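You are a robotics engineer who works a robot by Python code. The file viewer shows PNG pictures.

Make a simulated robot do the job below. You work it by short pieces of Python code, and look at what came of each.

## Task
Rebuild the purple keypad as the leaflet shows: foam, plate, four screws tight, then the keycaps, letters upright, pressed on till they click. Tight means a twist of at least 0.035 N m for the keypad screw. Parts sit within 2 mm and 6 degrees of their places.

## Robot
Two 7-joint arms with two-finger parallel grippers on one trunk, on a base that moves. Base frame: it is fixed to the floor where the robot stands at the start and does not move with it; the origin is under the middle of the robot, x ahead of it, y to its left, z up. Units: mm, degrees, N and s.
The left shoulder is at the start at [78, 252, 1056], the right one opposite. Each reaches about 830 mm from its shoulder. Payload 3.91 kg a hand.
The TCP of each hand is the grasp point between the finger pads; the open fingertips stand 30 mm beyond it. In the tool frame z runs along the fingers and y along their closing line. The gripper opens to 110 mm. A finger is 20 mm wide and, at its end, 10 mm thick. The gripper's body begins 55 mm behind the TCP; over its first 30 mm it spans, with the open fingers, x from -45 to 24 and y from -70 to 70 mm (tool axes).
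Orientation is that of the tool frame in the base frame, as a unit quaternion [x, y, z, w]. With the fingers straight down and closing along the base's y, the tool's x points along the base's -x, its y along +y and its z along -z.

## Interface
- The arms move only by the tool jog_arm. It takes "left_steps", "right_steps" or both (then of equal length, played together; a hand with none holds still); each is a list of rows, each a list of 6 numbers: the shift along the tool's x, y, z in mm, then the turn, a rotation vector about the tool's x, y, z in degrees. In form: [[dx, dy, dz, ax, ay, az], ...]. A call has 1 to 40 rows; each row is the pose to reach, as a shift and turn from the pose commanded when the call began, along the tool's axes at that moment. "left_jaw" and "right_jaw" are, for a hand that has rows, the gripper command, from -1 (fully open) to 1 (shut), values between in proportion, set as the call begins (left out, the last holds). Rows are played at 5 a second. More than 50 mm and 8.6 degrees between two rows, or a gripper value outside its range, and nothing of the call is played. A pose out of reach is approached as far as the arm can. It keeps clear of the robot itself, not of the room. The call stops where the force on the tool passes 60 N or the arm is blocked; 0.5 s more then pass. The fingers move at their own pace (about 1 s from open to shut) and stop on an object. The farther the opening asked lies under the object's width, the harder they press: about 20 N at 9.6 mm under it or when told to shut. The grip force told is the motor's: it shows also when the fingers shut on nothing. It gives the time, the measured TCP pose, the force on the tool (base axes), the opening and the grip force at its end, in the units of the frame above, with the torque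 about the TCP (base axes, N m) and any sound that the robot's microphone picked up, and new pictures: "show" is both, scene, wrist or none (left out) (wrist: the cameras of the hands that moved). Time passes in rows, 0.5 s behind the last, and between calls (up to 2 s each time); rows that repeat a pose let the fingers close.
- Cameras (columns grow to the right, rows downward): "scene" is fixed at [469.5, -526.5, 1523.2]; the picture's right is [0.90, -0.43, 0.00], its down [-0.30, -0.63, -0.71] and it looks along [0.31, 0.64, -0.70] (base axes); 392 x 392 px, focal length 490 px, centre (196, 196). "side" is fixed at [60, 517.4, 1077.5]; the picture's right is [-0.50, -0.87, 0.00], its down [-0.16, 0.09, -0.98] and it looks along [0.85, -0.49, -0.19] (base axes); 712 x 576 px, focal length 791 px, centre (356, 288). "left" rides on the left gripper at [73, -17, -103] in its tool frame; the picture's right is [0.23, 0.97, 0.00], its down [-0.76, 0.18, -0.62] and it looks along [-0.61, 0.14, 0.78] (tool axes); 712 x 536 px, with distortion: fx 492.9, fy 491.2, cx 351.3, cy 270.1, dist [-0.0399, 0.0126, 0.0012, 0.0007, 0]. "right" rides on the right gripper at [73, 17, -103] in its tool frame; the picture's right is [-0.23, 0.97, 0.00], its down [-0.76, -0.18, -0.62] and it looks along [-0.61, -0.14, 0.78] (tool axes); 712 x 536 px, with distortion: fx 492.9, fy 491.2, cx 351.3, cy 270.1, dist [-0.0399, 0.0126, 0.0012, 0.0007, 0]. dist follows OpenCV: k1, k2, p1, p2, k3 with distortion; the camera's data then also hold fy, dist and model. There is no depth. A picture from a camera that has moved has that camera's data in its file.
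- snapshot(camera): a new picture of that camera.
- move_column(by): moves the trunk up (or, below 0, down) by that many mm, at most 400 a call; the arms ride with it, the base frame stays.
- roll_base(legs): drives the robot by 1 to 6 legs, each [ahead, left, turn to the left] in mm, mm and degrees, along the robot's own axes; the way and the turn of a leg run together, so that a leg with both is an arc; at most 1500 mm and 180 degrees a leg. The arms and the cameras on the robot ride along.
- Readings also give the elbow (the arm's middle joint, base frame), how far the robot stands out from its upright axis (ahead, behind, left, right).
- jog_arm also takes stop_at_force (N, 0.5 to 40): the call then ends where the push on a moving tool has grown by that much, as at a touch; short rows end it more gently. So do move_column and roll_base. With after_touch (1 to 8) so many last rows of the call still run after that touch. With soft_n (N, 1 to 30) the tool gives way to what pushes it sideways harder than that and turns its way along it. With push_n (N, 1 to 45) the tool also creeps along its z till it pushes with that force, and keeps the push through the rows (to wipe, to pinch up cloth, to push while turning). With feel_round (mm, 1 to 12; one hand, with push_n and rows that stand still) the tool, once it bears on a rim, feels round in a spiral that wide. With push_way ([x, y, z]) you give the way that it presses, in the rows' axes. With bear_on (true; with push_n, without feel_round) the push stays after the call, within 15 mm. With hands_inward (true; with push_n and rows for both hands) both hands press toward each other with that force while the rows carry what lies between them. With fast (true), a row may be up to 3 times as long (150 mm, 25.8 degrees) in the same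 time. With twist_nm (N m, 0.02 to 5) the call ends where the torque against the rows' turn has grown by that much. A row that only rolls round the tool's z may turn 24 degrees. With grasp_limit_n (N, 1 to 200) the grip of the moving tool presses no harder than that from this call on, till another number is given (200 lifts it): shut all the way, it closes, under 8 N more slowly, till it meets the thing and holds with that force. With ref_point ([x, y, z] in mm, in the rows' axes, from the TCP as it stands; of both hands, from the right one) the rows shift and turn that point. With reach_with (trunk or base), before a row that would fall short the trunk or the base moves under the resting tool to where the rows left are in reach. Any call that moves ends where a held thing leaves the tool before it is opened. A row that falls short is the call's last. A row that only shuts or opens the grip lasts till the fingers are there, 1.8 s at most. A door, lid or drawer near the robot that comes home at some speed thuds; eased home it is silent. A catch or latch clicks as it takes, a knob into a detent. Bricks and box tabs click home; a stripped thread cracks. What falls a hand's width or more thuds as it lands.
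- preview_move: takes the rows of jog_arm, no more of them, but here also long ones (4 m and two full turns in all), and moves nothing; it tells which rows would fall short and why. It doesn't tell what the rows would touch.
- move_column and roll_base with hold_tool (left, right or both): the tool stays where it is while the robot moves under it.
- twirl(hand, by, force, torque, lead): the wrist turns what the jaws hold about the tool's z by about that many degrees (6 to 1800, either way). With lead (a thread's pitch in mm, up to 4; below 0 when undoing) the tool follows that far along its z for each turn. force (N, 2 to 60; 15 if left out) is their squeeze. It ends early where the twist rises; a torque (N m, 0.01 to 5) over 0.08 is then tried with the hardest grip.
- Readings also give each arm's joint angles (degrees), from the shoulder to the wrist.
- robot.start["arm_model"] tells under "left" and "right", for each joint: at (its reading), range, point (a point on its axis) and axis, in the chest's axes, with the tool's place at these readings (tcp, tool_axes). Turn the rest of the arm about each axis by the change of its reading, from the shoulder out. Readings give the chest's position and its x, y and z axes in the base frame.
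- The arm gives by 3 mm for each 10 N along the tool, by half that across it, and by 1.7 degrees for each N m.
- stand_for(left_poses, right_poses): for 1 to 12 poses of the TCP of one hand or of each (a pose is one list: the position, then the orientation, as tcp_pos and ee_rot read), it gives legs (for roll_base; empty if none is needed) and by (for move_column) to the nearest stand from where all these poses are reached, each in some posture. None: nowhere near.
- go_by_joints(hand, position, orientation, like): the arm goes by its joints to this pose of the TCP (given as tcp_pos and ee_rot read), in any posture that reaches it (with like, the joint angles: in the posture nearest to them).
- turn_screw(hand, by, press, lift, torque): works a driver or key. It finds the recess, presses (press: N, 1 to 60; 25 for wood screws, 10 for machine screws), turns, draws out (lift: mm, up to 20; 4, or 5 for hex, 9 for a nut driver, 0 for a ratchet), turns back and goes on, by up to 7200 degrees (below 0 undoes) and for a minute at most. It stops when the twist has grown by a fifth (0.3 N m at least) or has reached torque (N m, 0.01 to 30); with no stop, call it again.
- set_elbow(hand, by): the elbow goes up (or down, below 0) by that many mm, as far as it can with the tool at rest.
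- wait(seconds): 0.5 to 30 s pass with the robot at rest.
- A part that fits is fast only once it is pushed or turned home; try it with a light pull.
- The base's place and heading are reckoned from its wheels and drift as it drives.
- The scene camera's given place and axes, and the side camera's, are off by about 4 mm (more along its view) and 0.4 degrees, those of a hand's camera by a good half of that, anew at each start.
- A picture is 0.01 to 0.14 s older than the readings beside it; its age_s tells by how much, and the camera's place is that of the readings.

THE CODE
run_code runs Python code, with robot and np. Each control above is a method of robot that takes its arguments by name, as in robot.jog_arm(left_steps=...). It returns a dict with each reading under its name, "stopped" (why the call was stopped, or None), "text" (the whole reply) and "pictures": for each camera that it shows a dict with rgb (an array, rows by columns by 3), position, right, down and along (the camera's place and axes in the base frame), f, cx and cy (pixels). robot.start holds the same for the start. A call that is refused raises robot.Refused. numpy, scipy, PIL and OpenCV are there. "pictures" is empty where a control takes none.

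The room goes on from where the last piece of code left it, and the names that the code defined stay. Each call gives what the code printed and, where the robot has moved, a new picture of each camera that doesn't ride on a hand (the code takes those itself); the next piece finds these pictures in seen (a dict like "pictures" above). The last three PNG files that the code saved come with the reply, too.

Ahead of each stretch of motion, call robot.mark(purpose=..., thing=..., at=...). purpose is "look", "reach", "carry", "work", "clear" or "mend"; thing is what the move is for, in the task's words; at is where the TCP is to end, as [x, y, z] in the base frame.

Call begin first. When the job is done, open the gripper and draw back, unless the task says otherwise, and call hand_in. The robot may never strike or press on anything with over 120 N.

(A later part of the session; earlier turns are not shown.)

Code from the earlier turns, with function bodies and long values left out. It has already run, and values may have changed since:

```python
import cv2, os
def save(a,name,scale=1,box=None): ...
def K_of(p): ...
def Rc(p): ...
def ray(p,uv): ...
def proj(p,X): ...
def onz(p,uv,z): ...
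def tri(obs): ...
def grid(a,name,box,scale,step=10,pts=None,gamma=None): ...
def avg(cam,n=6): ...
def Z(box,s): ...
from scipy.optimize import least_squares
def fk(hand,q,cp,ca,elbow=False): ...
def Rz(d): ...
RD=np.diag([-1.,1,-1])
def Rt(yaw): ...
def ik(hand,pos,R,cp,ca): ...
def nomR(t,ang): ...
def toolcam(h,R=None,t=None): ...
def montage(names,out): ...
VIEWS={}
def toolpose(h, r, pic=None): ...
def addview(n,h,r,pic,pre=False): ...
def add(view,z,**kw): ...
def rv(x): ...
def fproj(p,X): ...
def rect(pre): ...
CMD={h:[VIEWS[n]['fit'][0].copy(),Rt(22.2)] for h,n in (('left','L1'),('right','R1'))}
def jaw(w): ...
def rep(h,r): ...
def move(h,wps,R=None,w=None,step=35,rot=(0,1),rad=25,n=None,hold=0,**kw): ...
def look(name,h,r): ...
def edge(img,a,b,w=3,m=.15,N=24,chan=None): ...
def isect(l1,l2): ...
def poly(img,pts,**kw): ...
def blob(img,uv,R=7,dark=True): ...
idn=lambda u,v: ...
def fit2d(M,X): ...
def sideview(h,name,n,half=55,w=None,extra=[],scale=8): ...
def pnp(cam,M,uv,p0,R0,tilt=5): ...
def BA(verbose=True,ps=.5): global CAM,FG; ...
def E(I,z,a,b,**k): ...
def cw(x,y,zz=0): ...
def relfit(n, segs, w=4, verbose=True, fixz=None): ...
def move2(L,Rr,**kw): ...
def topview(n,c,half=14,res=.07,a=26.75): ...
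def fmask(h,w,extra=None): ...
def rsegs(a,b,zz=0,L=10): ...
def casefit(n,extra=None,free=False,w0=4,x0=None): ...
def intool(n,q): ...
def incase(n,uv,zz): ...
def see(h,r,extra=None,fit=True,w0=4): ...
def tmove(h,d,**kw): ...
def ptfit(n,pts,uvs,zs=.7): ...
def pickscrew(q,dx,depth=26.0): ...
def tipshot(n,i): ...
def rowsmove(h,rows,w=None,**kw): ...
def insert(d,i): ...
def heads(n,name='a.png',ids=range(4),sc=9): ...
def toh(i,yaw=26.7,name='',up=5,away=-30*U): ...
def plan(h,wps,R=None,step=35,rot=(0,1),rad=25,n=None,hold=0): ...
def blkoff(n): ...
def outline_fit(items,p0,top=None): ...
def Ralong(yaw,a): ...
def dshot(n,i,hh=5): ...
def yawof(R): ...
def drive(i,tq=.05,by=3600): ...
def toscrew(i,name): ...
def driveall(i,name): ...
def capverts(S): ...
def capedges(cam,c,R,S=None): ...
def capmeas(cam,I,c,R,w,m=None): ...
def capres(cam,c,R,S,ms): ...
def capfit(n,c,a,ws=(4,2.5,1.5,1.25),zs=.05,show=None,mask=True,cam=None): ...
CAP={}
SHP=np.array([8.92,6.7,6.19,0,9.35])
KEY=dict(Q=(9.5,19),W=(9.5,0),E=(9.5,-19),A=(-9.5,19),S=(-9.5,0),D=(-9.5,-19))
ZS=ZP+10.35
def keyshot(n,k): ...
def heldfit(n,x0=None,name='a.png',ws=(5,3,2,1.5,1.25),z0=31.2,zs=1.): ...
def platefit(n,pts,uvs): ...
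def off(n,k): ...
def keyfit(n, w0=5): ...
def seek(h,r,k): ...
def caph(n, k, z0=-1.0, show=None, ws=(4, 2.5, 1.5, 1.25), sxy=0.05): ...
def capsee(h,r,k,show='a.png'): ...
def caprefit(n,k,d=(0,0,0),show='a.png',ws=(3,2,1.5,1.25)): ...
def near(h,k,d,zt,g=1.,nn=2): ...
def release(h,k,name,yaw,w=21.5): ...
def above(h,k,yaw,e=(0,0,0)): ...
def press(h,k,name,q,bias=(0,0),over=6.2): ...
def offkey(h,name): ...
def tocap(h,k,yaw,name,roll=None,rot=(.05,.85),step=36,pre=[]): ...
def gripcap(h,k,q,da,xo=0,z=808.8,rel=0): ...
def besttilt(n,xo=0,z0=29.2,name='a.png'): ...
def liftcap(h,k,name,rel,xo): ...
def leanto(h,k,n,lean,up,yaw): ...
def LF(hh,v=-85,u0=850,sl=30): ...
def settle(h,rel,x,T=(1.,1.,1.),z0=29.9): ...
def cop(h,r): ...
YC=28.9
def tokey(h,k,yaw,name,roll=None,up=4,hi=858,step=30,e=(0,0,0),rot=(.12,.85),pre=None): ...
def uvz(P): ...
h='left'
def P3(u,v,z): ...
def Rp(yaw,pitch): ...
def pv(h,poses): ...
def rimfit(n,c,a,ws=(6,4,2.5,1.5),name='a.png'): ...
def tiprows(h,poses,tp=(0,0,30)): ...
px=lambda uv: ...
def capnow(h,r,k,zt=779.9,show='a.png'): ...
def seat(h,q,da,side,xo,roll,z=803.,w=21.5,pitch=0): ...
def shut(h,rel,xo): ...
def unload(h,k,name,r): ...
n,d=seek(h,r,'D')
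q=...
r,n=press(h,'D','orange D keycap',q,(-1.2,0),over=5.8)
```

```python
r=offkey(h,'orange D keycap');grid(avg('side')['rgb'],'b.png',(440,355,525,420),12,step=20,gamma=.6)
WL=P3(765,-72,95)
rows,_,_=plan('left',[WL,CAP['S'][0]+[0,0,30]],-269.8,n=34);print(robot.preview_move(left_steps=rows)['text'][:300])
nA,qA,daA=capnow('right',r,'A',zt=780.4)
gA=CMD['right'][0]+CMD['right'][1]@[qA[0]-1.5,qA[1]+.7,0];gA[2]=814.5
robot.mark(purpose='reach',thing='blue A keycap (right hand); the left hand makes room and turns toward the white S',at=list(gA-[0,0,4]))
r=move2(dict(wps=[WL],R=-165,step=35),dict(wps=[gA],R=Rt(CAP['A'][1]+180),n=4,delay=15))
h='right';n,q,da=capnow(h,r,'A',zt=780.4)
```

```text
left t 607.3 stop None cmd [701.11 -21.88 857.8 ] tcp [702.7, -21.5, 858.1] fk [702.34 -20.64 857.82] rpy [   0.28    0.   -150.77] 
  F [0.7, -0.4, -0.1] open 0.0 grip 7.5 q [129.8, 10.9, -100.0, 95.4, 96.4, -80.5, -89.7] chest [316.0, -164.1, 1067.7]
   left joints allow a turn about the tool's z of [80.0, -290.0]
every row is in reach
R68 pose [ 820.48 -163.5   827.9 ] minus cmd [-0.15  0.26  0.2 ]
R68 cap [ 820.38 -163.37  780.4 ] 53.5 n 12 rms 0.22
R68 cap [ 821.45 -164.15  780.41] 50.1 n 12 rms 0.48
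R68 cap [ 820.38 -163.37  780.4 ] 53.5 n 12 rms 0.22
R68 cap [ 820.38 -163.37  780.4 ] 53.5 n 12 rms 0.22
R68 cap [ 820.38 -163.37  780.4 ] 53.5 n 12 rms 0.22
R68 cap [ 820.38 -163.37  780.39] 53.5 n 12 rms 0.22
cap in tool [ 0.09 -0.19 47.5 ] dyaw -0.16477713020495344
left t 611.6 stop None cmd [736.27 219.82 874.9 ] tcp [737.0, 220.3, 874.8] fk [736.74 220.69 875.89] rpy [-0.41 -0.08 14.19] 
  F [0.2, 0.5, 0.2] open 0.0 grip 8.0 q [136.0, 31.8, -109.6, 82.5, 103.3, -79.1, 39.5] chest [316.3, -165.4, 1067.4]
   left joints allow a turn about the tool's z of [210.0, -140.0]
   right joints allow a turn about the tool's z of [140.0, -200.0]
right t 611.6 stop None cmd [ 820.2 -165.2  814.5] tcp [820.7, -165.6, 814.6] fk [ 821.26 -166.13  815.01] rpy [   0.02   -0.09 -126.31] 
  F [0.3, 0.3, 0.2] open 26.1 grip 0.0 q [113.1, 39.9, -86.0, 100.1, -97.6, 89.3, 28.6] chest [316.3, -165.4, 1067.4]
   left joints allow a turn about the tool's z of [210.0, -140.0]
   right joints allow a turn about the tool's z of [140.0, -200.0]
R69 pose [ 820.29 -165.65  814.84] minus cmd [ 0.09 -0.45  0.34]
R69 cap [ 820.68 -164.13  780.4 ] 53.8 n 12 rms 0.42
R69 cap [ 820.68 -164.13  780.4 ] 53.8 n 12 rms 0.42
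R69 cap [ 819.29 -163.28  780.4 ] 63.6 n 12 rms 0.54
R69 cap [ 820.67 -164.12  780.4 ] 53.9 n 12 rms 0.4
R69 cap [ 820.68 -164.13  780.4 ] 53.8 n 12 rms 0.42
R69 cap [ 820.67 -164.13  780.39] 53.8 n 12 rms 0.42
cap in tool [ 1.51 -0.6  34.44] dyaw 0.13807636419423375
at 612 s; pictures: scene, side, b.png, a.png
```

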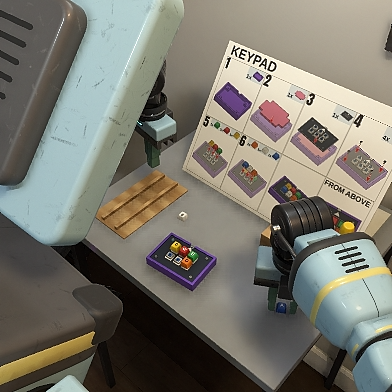

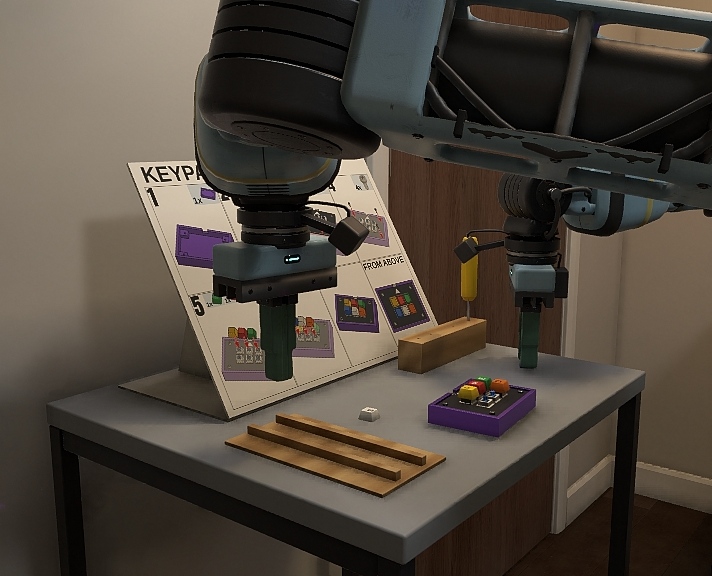

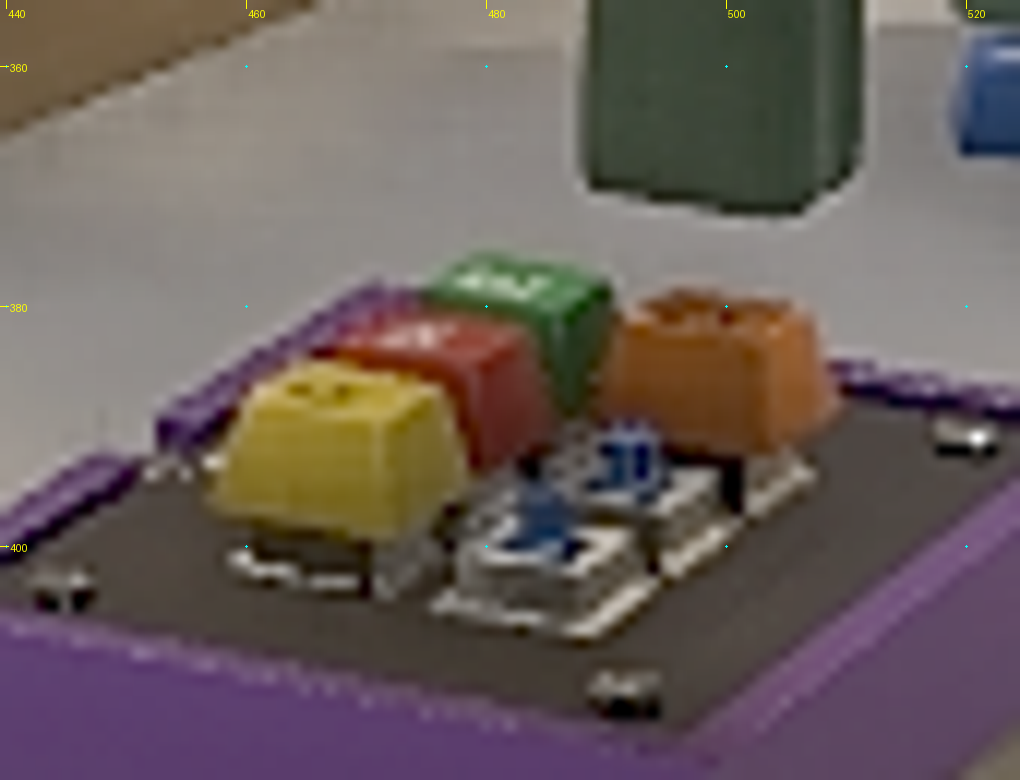

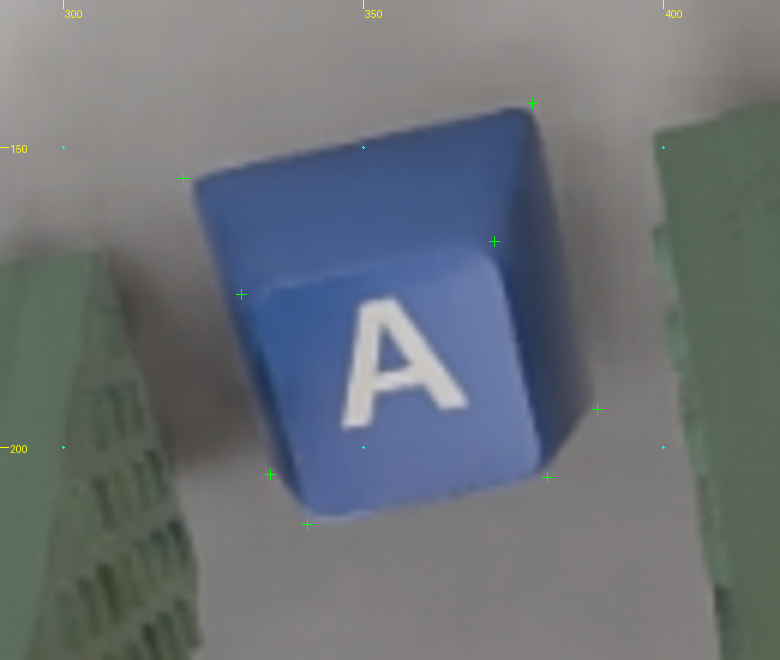

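```python
r,cp=seat(h,q,0,-1,1.5,-.4,z=804.5)
n,q,da=capnow(h,r,'A',zt=780.6,show='c.png')
if cp[1]>-2: r=rowsmove(h,[[0,0,0,-.25,0,0]]*3);cop(h,r)
r,n,c,x=shut(h,0,1.5)
```

```text
right t 613.0 stop None cmd [ 820.85 -165.66  804.5 ] tcp [822.2, -165.8, 811.3] fk [ 822.18 -166.37  811.24] rpy [   0.47    0.15 -126.24] 
  F [0.4, -2.5, 10.4] open 20.7 grip 0.0 q [112.7, 39.9, -86.2, 100.0, -98.4, 88.9, 28.4] chest [315.7, -165.2, 1067.7]
   left_mean force [-0.19, -0.55, 0.12]
   right_mean force [-0.11, -2.15, 10.47]
   right joints allow a turn about the tool's z of [140.0, -200.0]
  centre of pressure (tool) [ -6.04 -15.33]
R70 pose [ 821.76 -166.06  810.47] minus cmd [ 0.91 -0.4   5.97]
R70 cap [ 821.11 -163.55  780.6 ] 52.7 n 10 rms 0.27
R70 cap [ 821.21 -163.65  780.6 ] 51.4 n 10 rms 0.34
R70 cap [ 820.72 -163.53  780.6 ] 58.3 n 8 rms 0.51
R70 cap [ 821.   -163.58  780.6 ] 54.3 n 10 rms 0.34
R70 cap [ 821.16 -163.7   780.6 ] 52.6 n 10 rms 0.28
R70 cap [ 820.72 -163.57  780.6 ] 58.4 n 9 rms 0.44
cap in tool [ 1.32 -2.55 29.86] dyaw 4.619011025709028
right t 613.6 stop None cmd [ 820.85 -165.66  804.5 ] tcp [819.9, -165.2, 810.1] fk [ 820.22 -165.45  810.69] rpy [   0.32    0.07 -126.47] 
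  F [-2.9, -1.8, 12.0] open 16.8 grip 9.0 q [112.6, 39.8, -86.2, 100.1, -98.3, 88.9, 28.8] chest [315.3, -165.1, 1067.7]
   left_mean force [0.2, 0.28, -0.25]
   right_mean force [-1.71, -2.42, 11.52]
   right joints allow a turn about the tool's z of [140.0, -200.0]
  centre of pressure (tool) [ -4.85 -15.7 ]
R71 pose [ 819.84 -165.2   809.94] minus cmd [-1.01  0.47  5.44]
R71 held [ 1.73 -0.07 28.43] tilt [-11.87   1.43  -0.14] n 6 rms 0.12
R71 held [ 1.74 -0.07 28.42] tilt [-11.66   1.47  -0.13] n 7 rms 0.11
R71 held [ 1.7   0.09 28.48] tilt [12.05  2.83 11.93] n 6 rms 0.08
R71 held [ 1.69  0.1  28.48] tilt [12.05  2.84 12.06] n 6 rms 0.08
at 614 s; pictures: scene, side, c.png, a.png, b.png
```

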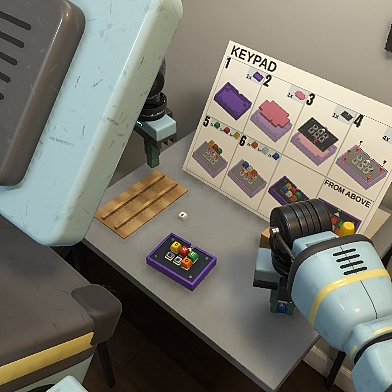

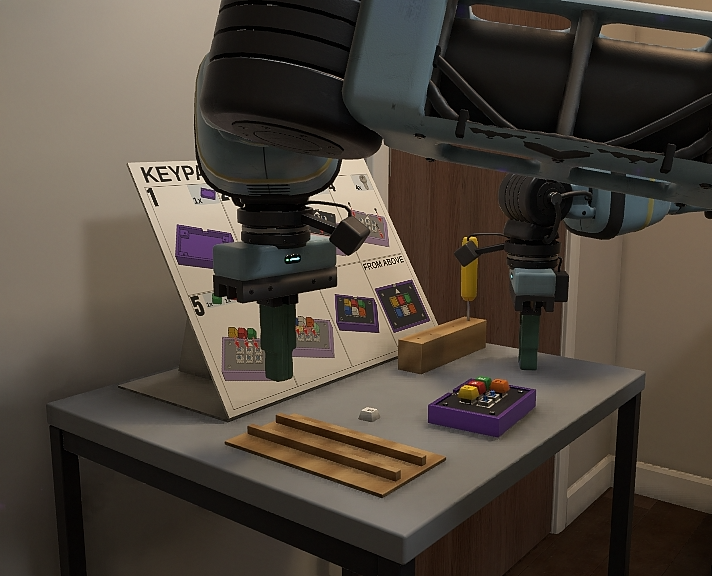

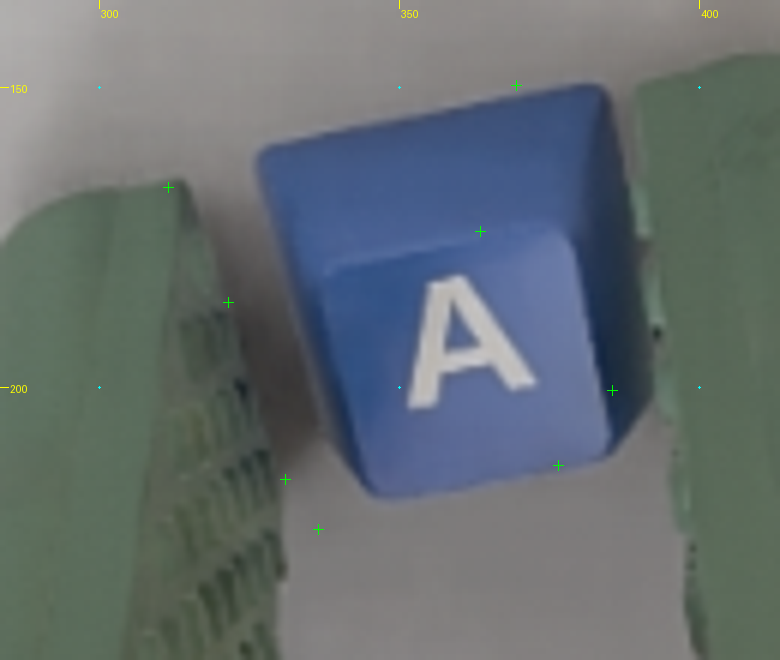

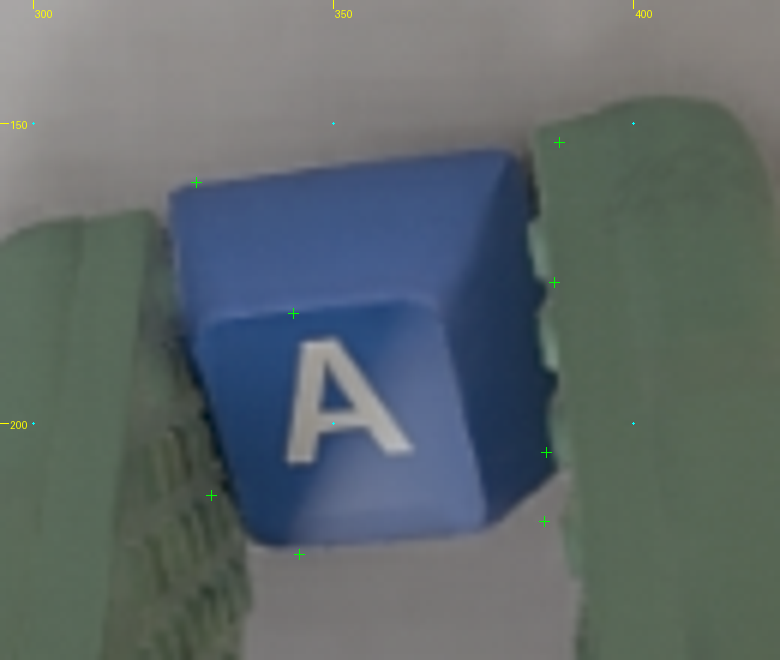

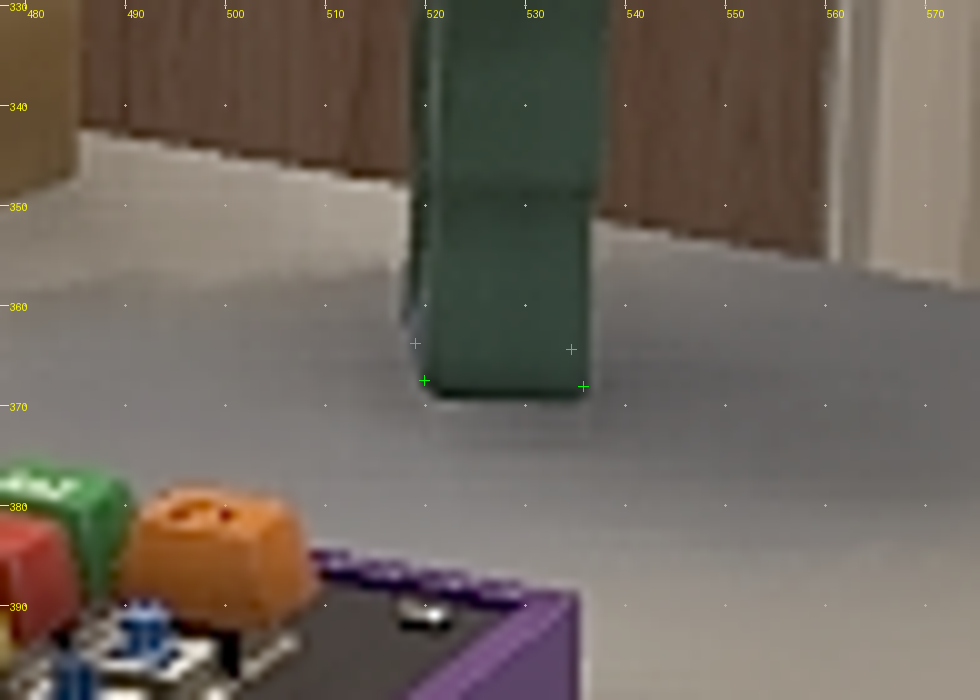

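```python
def besttilt(n,xo=0,z0=29.2,name='a.png'):
    v=VIEWS[n];h=v['h'];cam=toolcam(h);I=v['rgb'];R0=RD@Rz(v.get('rel',0));m=cv2.erode(fmask(h,v['r'][h+'_opening']),np.ones((9,9),np.uint8));o=[]
    for t in (-12,0,12):
        c,x=heldfit(n,x0=np.array([xo,0,0,t,0,0.]),ws=(4,3,2,1.5,1.25),z0=z0,zs=.3,name=name)
        R=rv(x[3:])@R0;ms=capmeas(cam,I,c,R,3,m);o.append((np.mean(np.abs(capres(cam,c,R,SHP,ms)))+.3*abs(x[5]),x))
    return heldfit(n,x0=min(o,key=lambda a:a[0])[1],ws=(1.5,1.25),z0=z0,zs=.3,name=name)
robot.mark(purpose='mend',thing='blue A keycap: grip it leaning the other way',at=[820.5,-165.5,810.5])
r=rowsmove(h,[[0,.8,0]]*3,w=21.5);cop(h,r)
n=see(h,r,fit=False);grid(VIEWS[n]['rgb'],'a.png',(295,130,425,240),6,step=50,gamma=.7,pts=proj(toolcam(h),np.array([1.5,0,30])+capverts(SHP)@RD.T))
```

```text
right t 615.5 stop None cmd [ 821.49 -166.14  804.51] tcp [821.9, -165.2, 810.6] fk [ 821.55 -165.82  810.85] rpy [   0.09    0.13 -126.43] 
  F [-1.9, -1.3, 12.1] open 20.8 grip 0.1 q [112.5, 39.9, -86.0, 99.9, -98.2, 88.8, 28.4] chest [315.5, -165.2, 1067.7]
   left_mean force [0.68, -0.05, -0.48]
   right_mean force [-0.82, -1.57, 11.99]
   right joints allow a turn about the tool's z of [140.0, -200.0]
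  centre of pressure (tool) [-10.9  -10.13]
R72 pose [ 821.26 -165.49  810.22] minus cmd [-0.23  0.65  5.72]
at 616 s; pictures: scene, side, a.png
```

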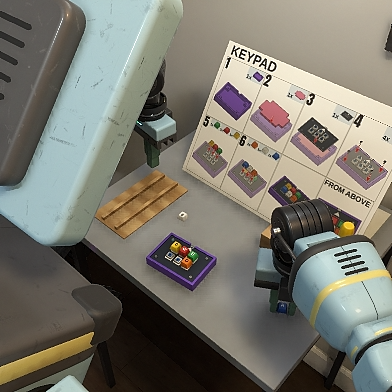

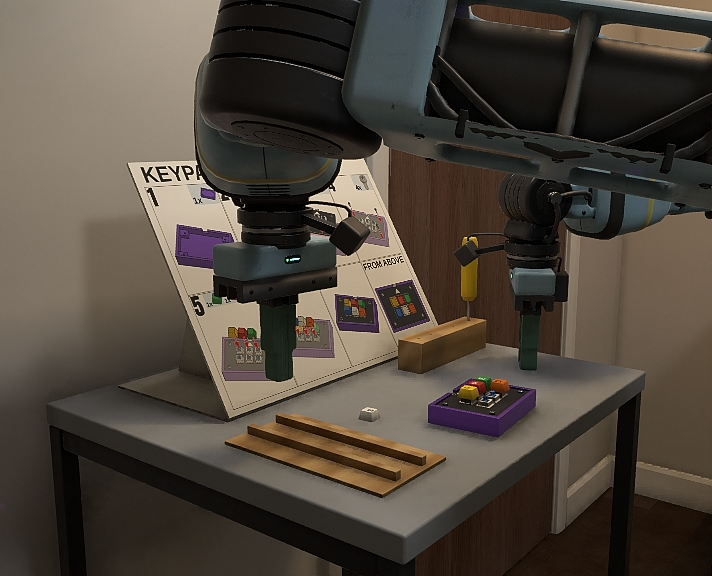

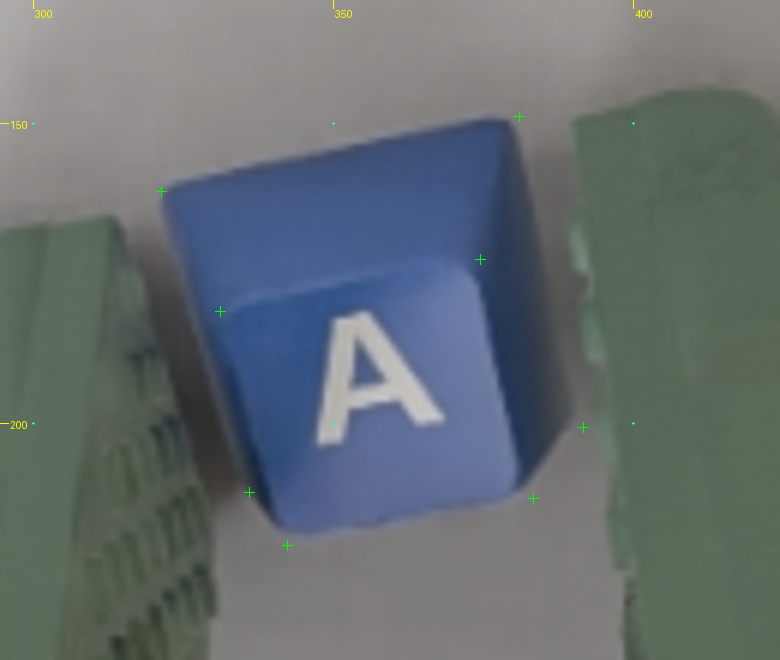

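```python
r=rowsmove(h,[[0,.8,-5.5],[0,1.1,-5.5],[0,1.1,0],[0,1.1,0]]);cop(h,r)
n=see(h,r,fit=False);grid(VIEWS[n]['rgb'],'c.png',(295,130,425,240),6,step=50,gamma=.7,pts=proj(toolcam(h),np.array([1.5,0,30])+capverts(SHP)@RD.T))
r,n,c,x=shut(h,0,1.5)
```

```text
right t 616.4 stop None cmd [ 822.38 -166.79  804.51] tcp [822.8, -166.6, 807.7] fk [ 822.55 -164.93  810.19] rpy [   0.19    0.03 -126.26] 
  F [-5.0, -0.9, 12.5] open 21.9 grip 2.1 q [112.4, 39.9, -85.9, 99.6, -98.2, 88.9, 28.0] chest [315.1, -163.6, 1067.2]
   right joints allow a turn about the tool's z of [140.0, -200.0]
  centre of pressure (tool) [ -5.84 -15.58]
R73 pose [ 822.49 -166.17  809.03] minus cmd [0.12 0.62 4.52]
right t 617.2 stop None cmd [ 822.38 -166.79  804.51] tcp [822.7, -165.9, 809.0] fk [ 822.65 -164.76  809.94] rpy [   0.06    0.02 -126.43] 
  F [-2.5, 2.0, 12.5] open 17.4 grip 9.2 q [112.4, 39.9, -85.9, 99.6, -98.2, 88.9, 28.2] chest [315.3, -163.4, 1067.1]
   left_mean force [0.01, -0.04, -0.02]
   right_mean force [-4.61, 1.25, 12.15]
   right joints allow a turn about the tool's z of [140.0, -200.0]
  centre of pressure (tool) [-1.84 -7.  ]
R74 pose [ 822.54 -165.34  809.3 ] minus cmd [0.17 1.45 4.79]
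R74 held [ 2.36  0.08 28.67] tilt [-19.31   2.13 -11.13] n 7 rms 0.42
R74 held [ 2.22 -0.04 28.72] tilt [-0.41  1.42 -0.19] n 8 rms 0.15
R74 held [ 2.22 -0.04 28.72] tilt [-0.4   1.42 -0.2 ] n 8 rms 0.15
R74 held [ 2.22 -0.04 28.72] tilt [-0.4   1.42 -0.2 ] n 8 rms 0.15
at 617 s; pictures: scene, side, c.png, a.png, b.png
```

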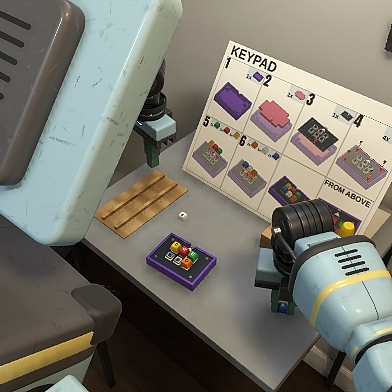

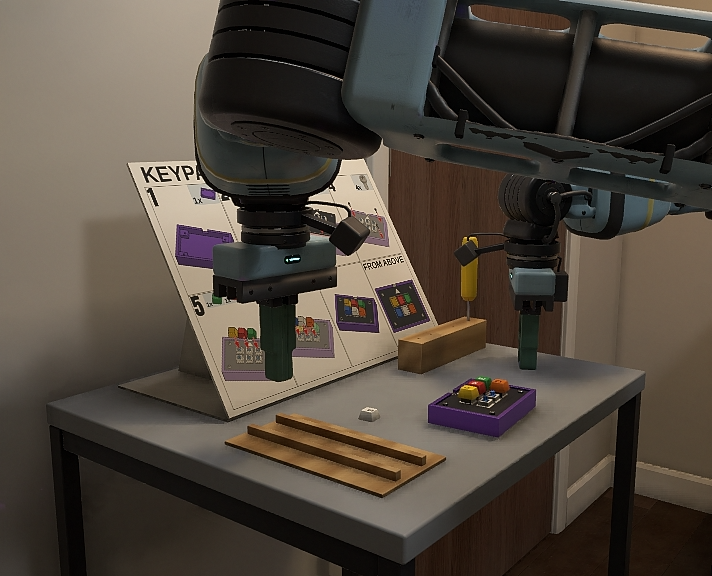

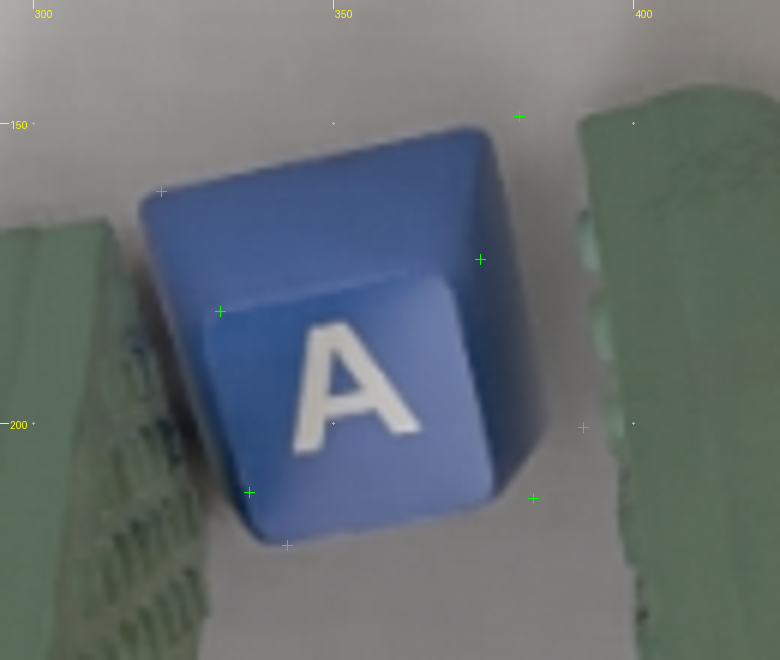

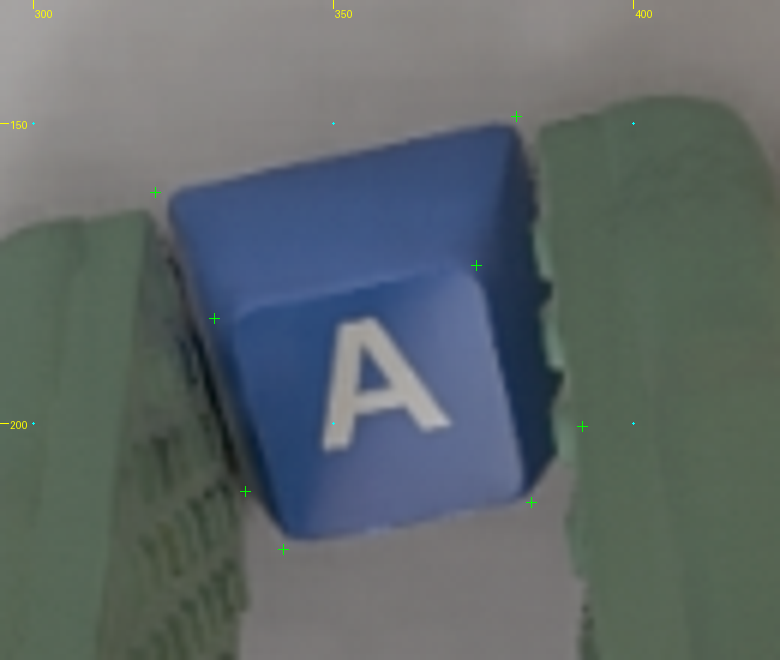

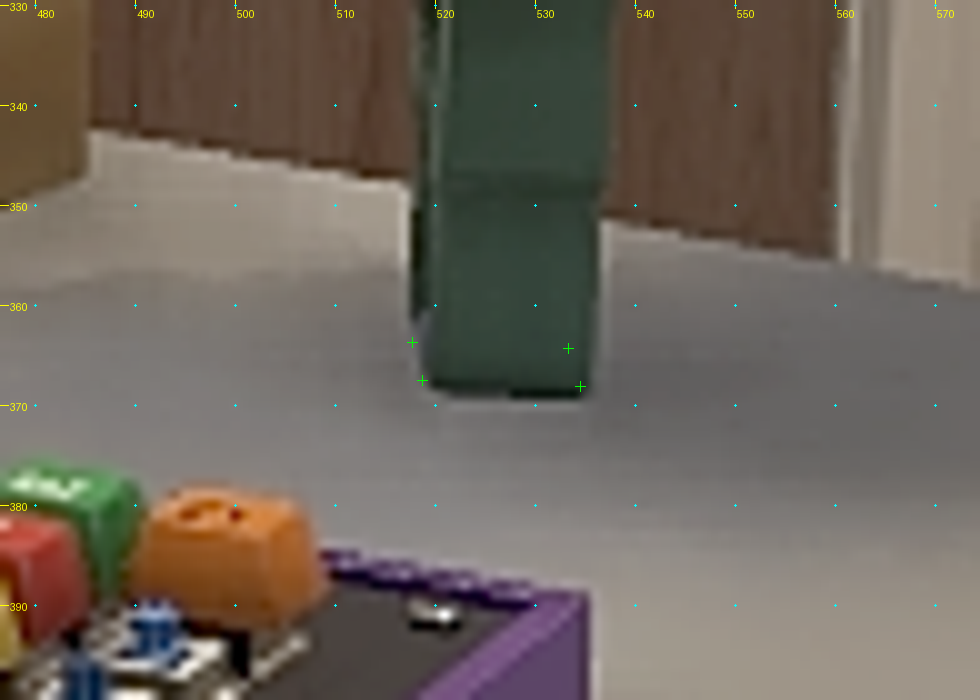

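```python
r=rowsmove(h,[[0,0,0]]*3,grasp_limit_n=18);cop(h,r)
n=see(h,r,fit=False);VIEWS[n]['rel']=0;c,x=besttilt(n,1.5,z0=28.5)
```

```text
right t 617.9 stop None cmd [ 822.38 -166.79  804.51] tcp [822.5, -166.0, 809.1] fk [ 822.7  -164.81  810.15] rpy [   0.32    0.32 -126.48] 
  F [-4.0, 1.2, 11.8] open 17.1 grip 16.3 q [112.4, 40.0, -85.9, 99.9, -98.5, 88.8, 28.4] chest [315.4, -163.4, 1067.1]
   left_mean force [-0.08, 0.09, -0.06]
   right_mean force [-3.77, 1.74, 11.85]
   right joints allow a turn about the tool's z of [140.0, -200.0]
  centre of pressure (tool) [-2.32 -4.25]
R75 pose [ 822.05 -165.52  809.61] minus cmd [-0.33  1.27  5.1 ]
R75 held [ 2.54  0.09 28.72] tilt [-19.16   2.3  -11.23] n 7 rms 0.4
R75 held [ 2.39 -0.03 28.77] tilt [-0.06  1.47 -0.19] n 8 rms 0.19
R75 held [ 2.39 -0.02 28.76] tilt [ 0.2   1.38 -0.14] n 8 rms 0.19
R75 held [ 2.39 -0.03 28.77] tilt [-0.06  1.46 -0.19] n 8 rms 0.19
at 618 s; pictures: scene, side, a.png
```

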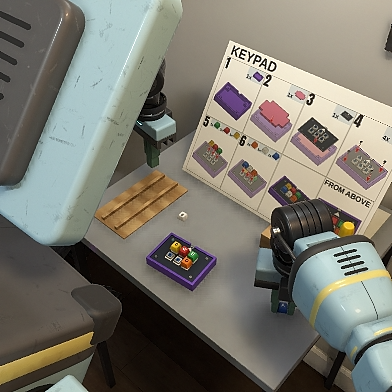

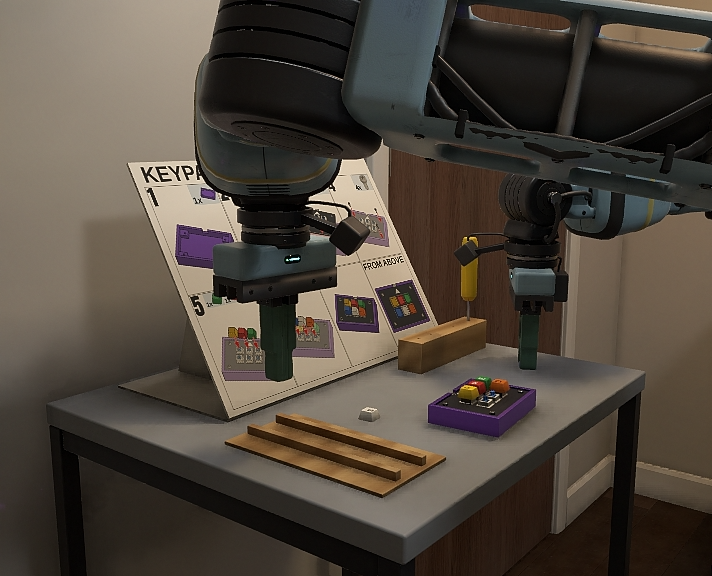

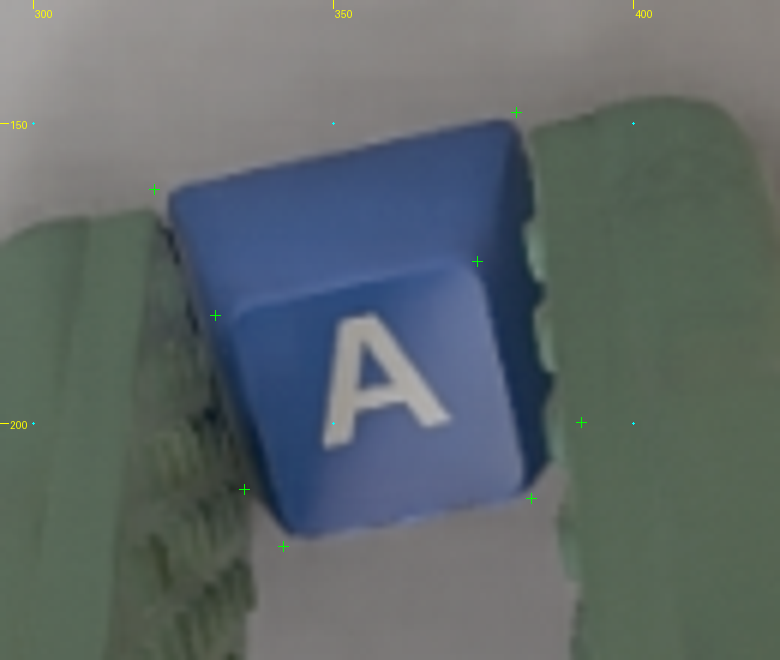

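```python
def flatfit(h,r,rel,xo,name='c.png'):
    # cap standing on the table between the open fingertips
    n=see(h,r,fit=False);v=VIEWS[n];cam=toolcam(h);I=v['rgb'];m=cv2.erode(fmask(h,r[h+'_opening']),np.ones((5,5),np.uint8));o=[]
    P=lambda x:(np.array([x[0],x[1],30.]),RD@Rz(rel+x[2]))
    for x0 in (xo-1,xo+1):
      for y0 in (-2.4,-1.2,0,1.2,2.4):
        x=np.array([x0,y0,0.])
        for w in (3,2,1.5):
            ms=capmeas(cam,I,*P(x),w,m);x=least_squares(lambda x:np.r_[capres(cam,*P(x),SHP,ms)/.3,x[2]/3],x,loss='soft_l1').x
        ms=capmeas(cam,I,*P(x),4,m);o.append((np.mean(np.abs(capres(cam,*P(x),SHP,ms)))+.2*abs(x[2]),x))
    x=min(o,key=lambda t:t[0])[1];c,R=P(x);print('  cap in tool',x);grid(I,name,(295,130,425,240),6,step=50,gamma=.7,pts=proj(cam,c+capverts(SHP)@R.T));return x
r=rowsmove(h,[[0,.5,-5],[0,1.2,-5],[0,1.2,-1],[0,1.2,-1],[0,1.2,-1]],w=24,grasp_limit_n=10);cop(h,r)
xf=flatfit(h,r,0,1.5)
if xf[1]<-.4: r,n,c,x=shut(h,0,1.5)
```

```text
right t 619.0 stop None cmd [ 823.33 -167.5   805.52] tcp [824.7, -167.8, 809.4] fk [ 825.08 -167.65  811.53] rpy [   0.24   -0.   -126.39] 
  F [-0.2, -1.5, 7.5] open 23.8 grip 0.0 q [112.5, 39.9, -85.8, 99.3, -98.2, 89.1, 27.8] chest [315.8, -165.6, 1067.8]
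   left_mean force [0.02, -0.37, -0.36]
   right_mean force [-0.29, -1.54, 8.14]
   right joints allow a turn about the tool's z of [140.0, -200.0]
  centre of pressure (tool) [  0.65 -19.01]
R76 pose [ 824.71 -167.3   810.42] minus cmd [1.38 0.21 4.9 ]
  cap in tool [1.5  1.65 0.88]
at 619 s; pictures: scene, side, c.png
```

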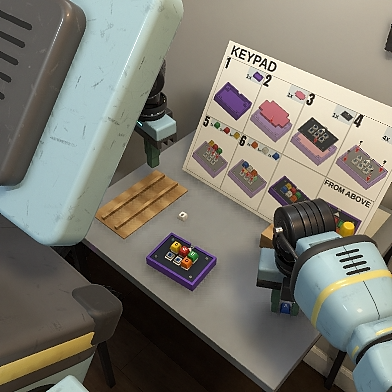

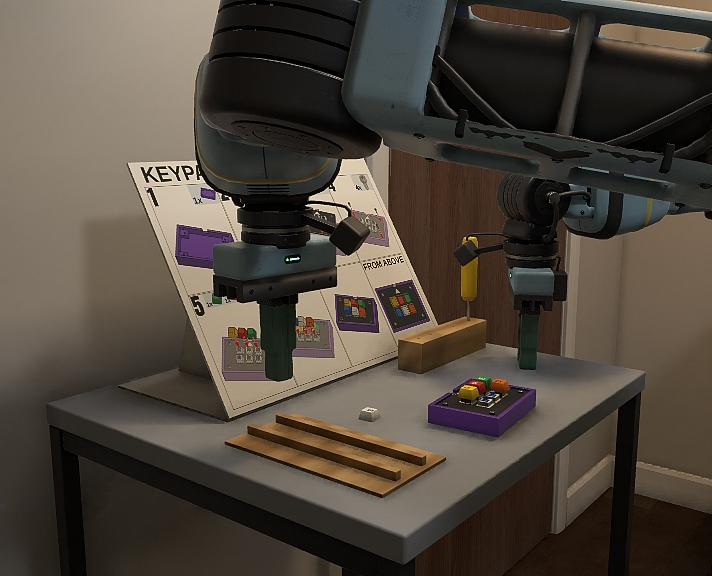

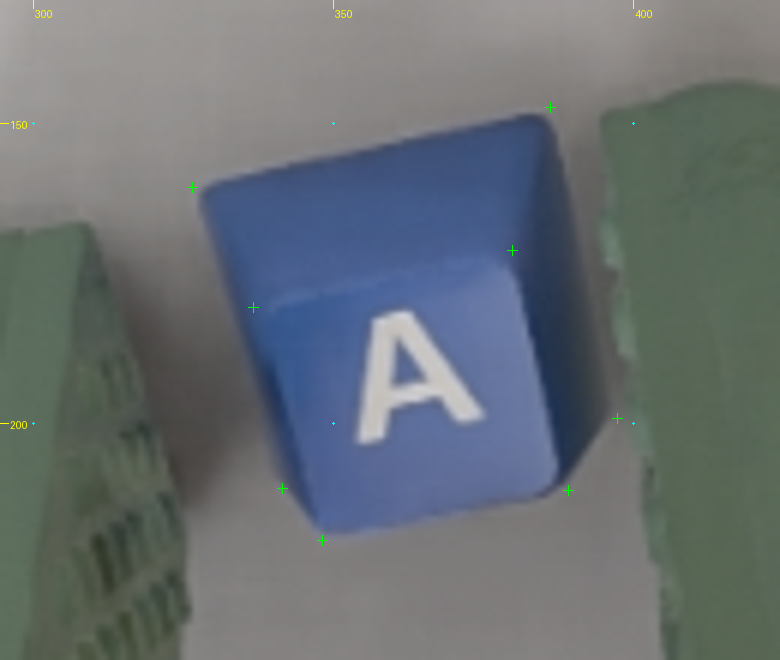

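```python
sy=xf[1]+1.7+.7
r=rowsmove(h,[[0,sy*.5,-5,.2,0,0],[0,sy,-5,.2,0,0],[0,sy,-2,.2,0,0]]+[[0,sy,1,.2,0,0]]*3);cop(h,r)
xf=flatfit(h,r,0,1.5)
if xf[1]<-.4: r,n,c,x=shut(h,0,1.5)
```

```text
right t 620.3 stop None cmd [ 826.6  -169.91  804.55] tcp [827.6, -170.1, 811.3] fk [ 827.93 -170.79  810.82] rpy [   0.07   -0.04 -126.43] 
  F [-0.3, -1.6, 10.7] open 23.9 grip 0.1 q [112.3, 40.3, -85.6, 98.9, -98.1, 89.0, 27.1] chest [315.6, -165.6, 1067.8]
   left_mean force [0.57, -0.34, -0.31]
   right_mean force [-1.28, -1.36, 9.93]
   right joints allow a turn about the tool's z of [140.0, -200.0]
  centre of pressure (tool) [ -2.35 -13.49]
R77 pose [ 827.39 -170.42  810.28] minus cmd [ 0.79 -0.51  5.73]
  cap in tool [ 1.7  -1.75 -0.22]
right t 621.1 stop None cmd [ 826.6  -169.91  804.55] tcp [827.6, -170.2, 811.3] fk [ 827.75 -170.28  810.95] rpy [   0.11    0.09 -126.33] 
  F [-1.4, -0.8, 13.1] open 17.1 grip 9.6 q [112.3, 40.3, -85.6, 99.0, -98.2, 88.9, 27.0] chest [315.5, -165.6, 1067.8]
   left_mean force [0.18, 0.04, -0.08]
   right_mean force [-0.87, -1.06, 11.49]
   right joints allow a turn about the tool's z of [140.0, -200.0]
  centre of pressure (tool) [ -8.17 -12.78]
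R78 pose [ 827.39 -170.3   810.3 ] minus cmd [ 0.79 -0.39  5.75]
R78 held [ 3.23  0.04 28.64] tilt [-19.44   6.43 -10.56] n 6 rms 0.27
R78 held [ 2.73 -0.   28.76] tilt [-0.8   1.73 -0.04] n 8 rms 0.19
R78 held [ 2.73 -0.01 28.76] tilt [-0.79  1.72 -0.05] n 8 rms 0.19
R78 held [ 2.73 -0.   28.76] tilt [-0.8   1.73 -0.04] n 8 rms 0.19
at 621 s; pictures: scene, side, c.png, a.png, b.png
```

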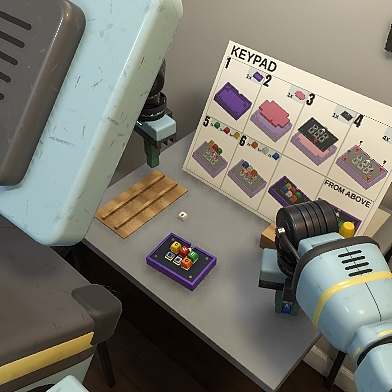

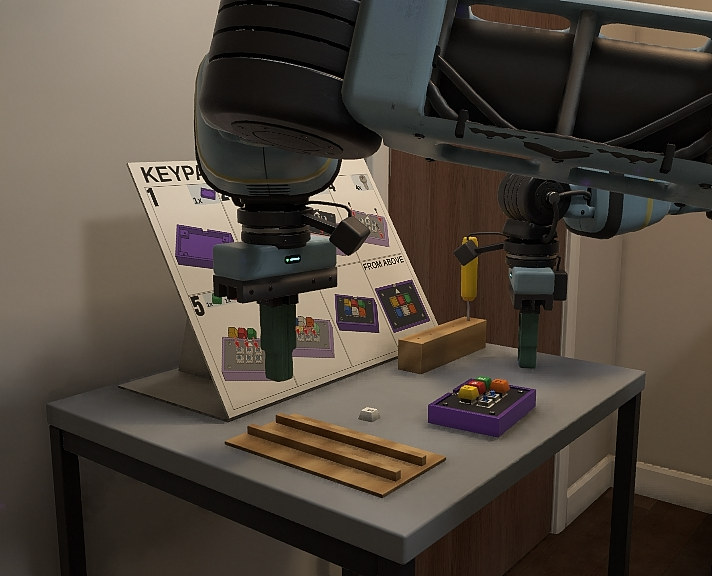

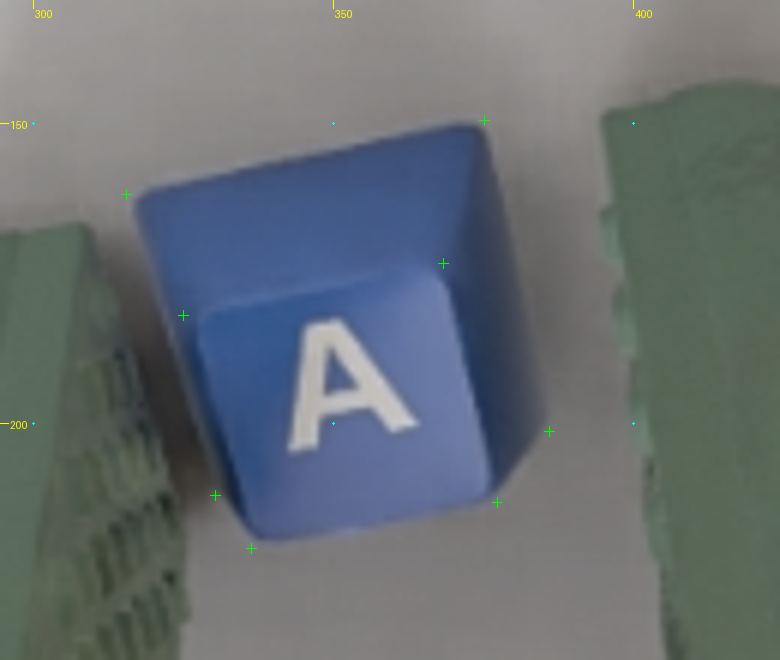

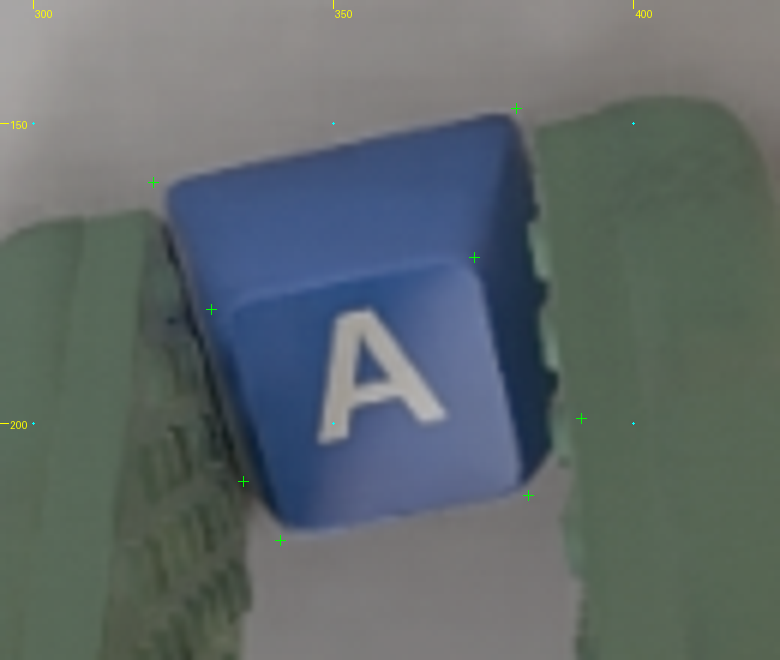

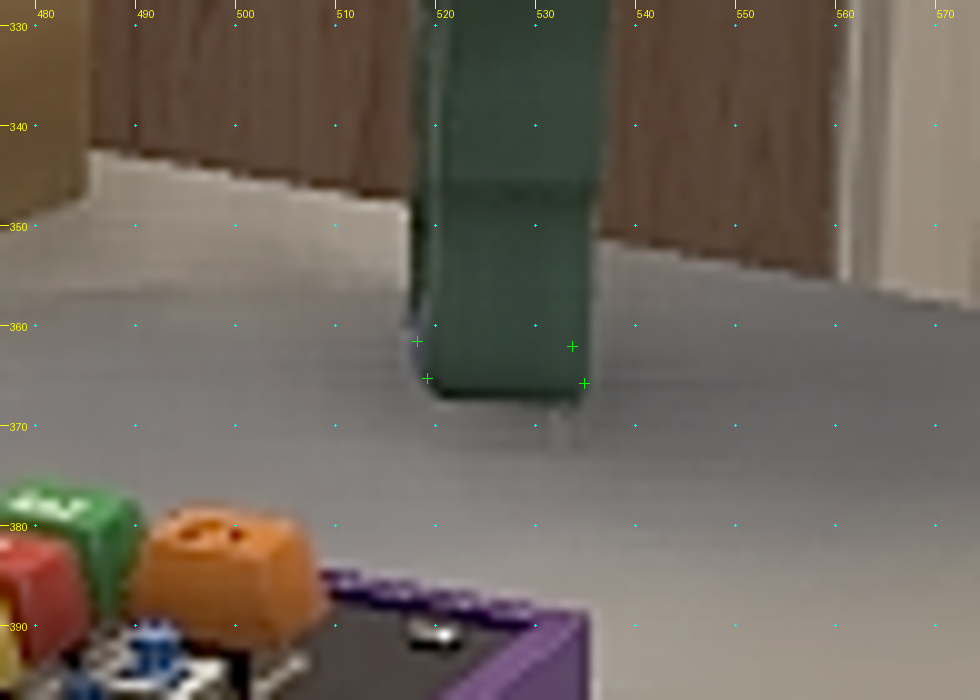

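```python
robot.mark(purpose='mend',thing='blue A keycap: turn the hand half round for the firm hold',at=[827.4,-170.3,810.5])
rows=[[0,0,-7],[0,0,-20]]+[[0,0,-20,0,0,-22.49*i] for i in range(1,9)]
print(robot.preview_move(right_steps=[[float(x) for x in (q+[0,0,0])[:6]] for q in rows])['text'][:200])
for lean in (8,11):
    R=Rt(YC+90)@rv([lean,0,0]);g=cw(*KEY['S'],ZS+3)-R@[0,0,28.5];cS=CAP['S'][0]+[0,0,30]
    p0,R0=CMD['left'];ps=[(cS,Rt(-61.3)),(cS+[0,0,50],Rt(-120)),(g+[0,0,20],Rt(-180)),(g,R)]
    print(lean,pv('left',ps))
r=rowsmove(h,rows,w=23)
CAP['A']=[np.array([828.5,-169,780.5]),53.7]
n=see(h,r,fit=False);grid(VIEWS[n]['rgb'],'a.png',(280,110,440,240),6,step=50,gamma=.7,pts=proj(CAM[n],CAP['A'][0]+capverts(SHP)@Rz(53.7).T))
```

```text
every row is in reach
8 left hand would fall short: row 3, 4 (row 3: joint 3, 7 at its end (1 is at the shoulder); short by 15.0 mm and 36.0 degrees; another posture of the arm reaches the last pose; with reach_with the robot looks for a place from which the rows are in reach)
11 left hand would fall short: row 3, 4 (row 3: joint 3, 7 at its end (1 is at the shoulder); short by 16.0 mm and 36.0 degrees; another posture of the arm reaches the last pose; with reach_with the robot looks for a place from which the rows are in reach)
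right t 623.6 stop None cmd [ 826.54 -169.87  824.55] tcp [828.3, -169.4, 824.9] fk [ 827.82 -170.39  826.25] rpy [-0.18  0.01 53.65] 
  F [-0.4, -0.5, -0.2] open 22.7 grip 0.1 q [116.8, 40.6, -89.2, 99.6, -95.0, 87.8, -152.4] chest [316.3, -165.4, 1068.3]
   right joints allow a turn about the tool's z of [320.0, -20.0]
R79 pose [ 827.94 -169.56  825.03] minus cmd [1.4  0.31 0.48]
at 624 s; pictures: scene, side, a.png
```

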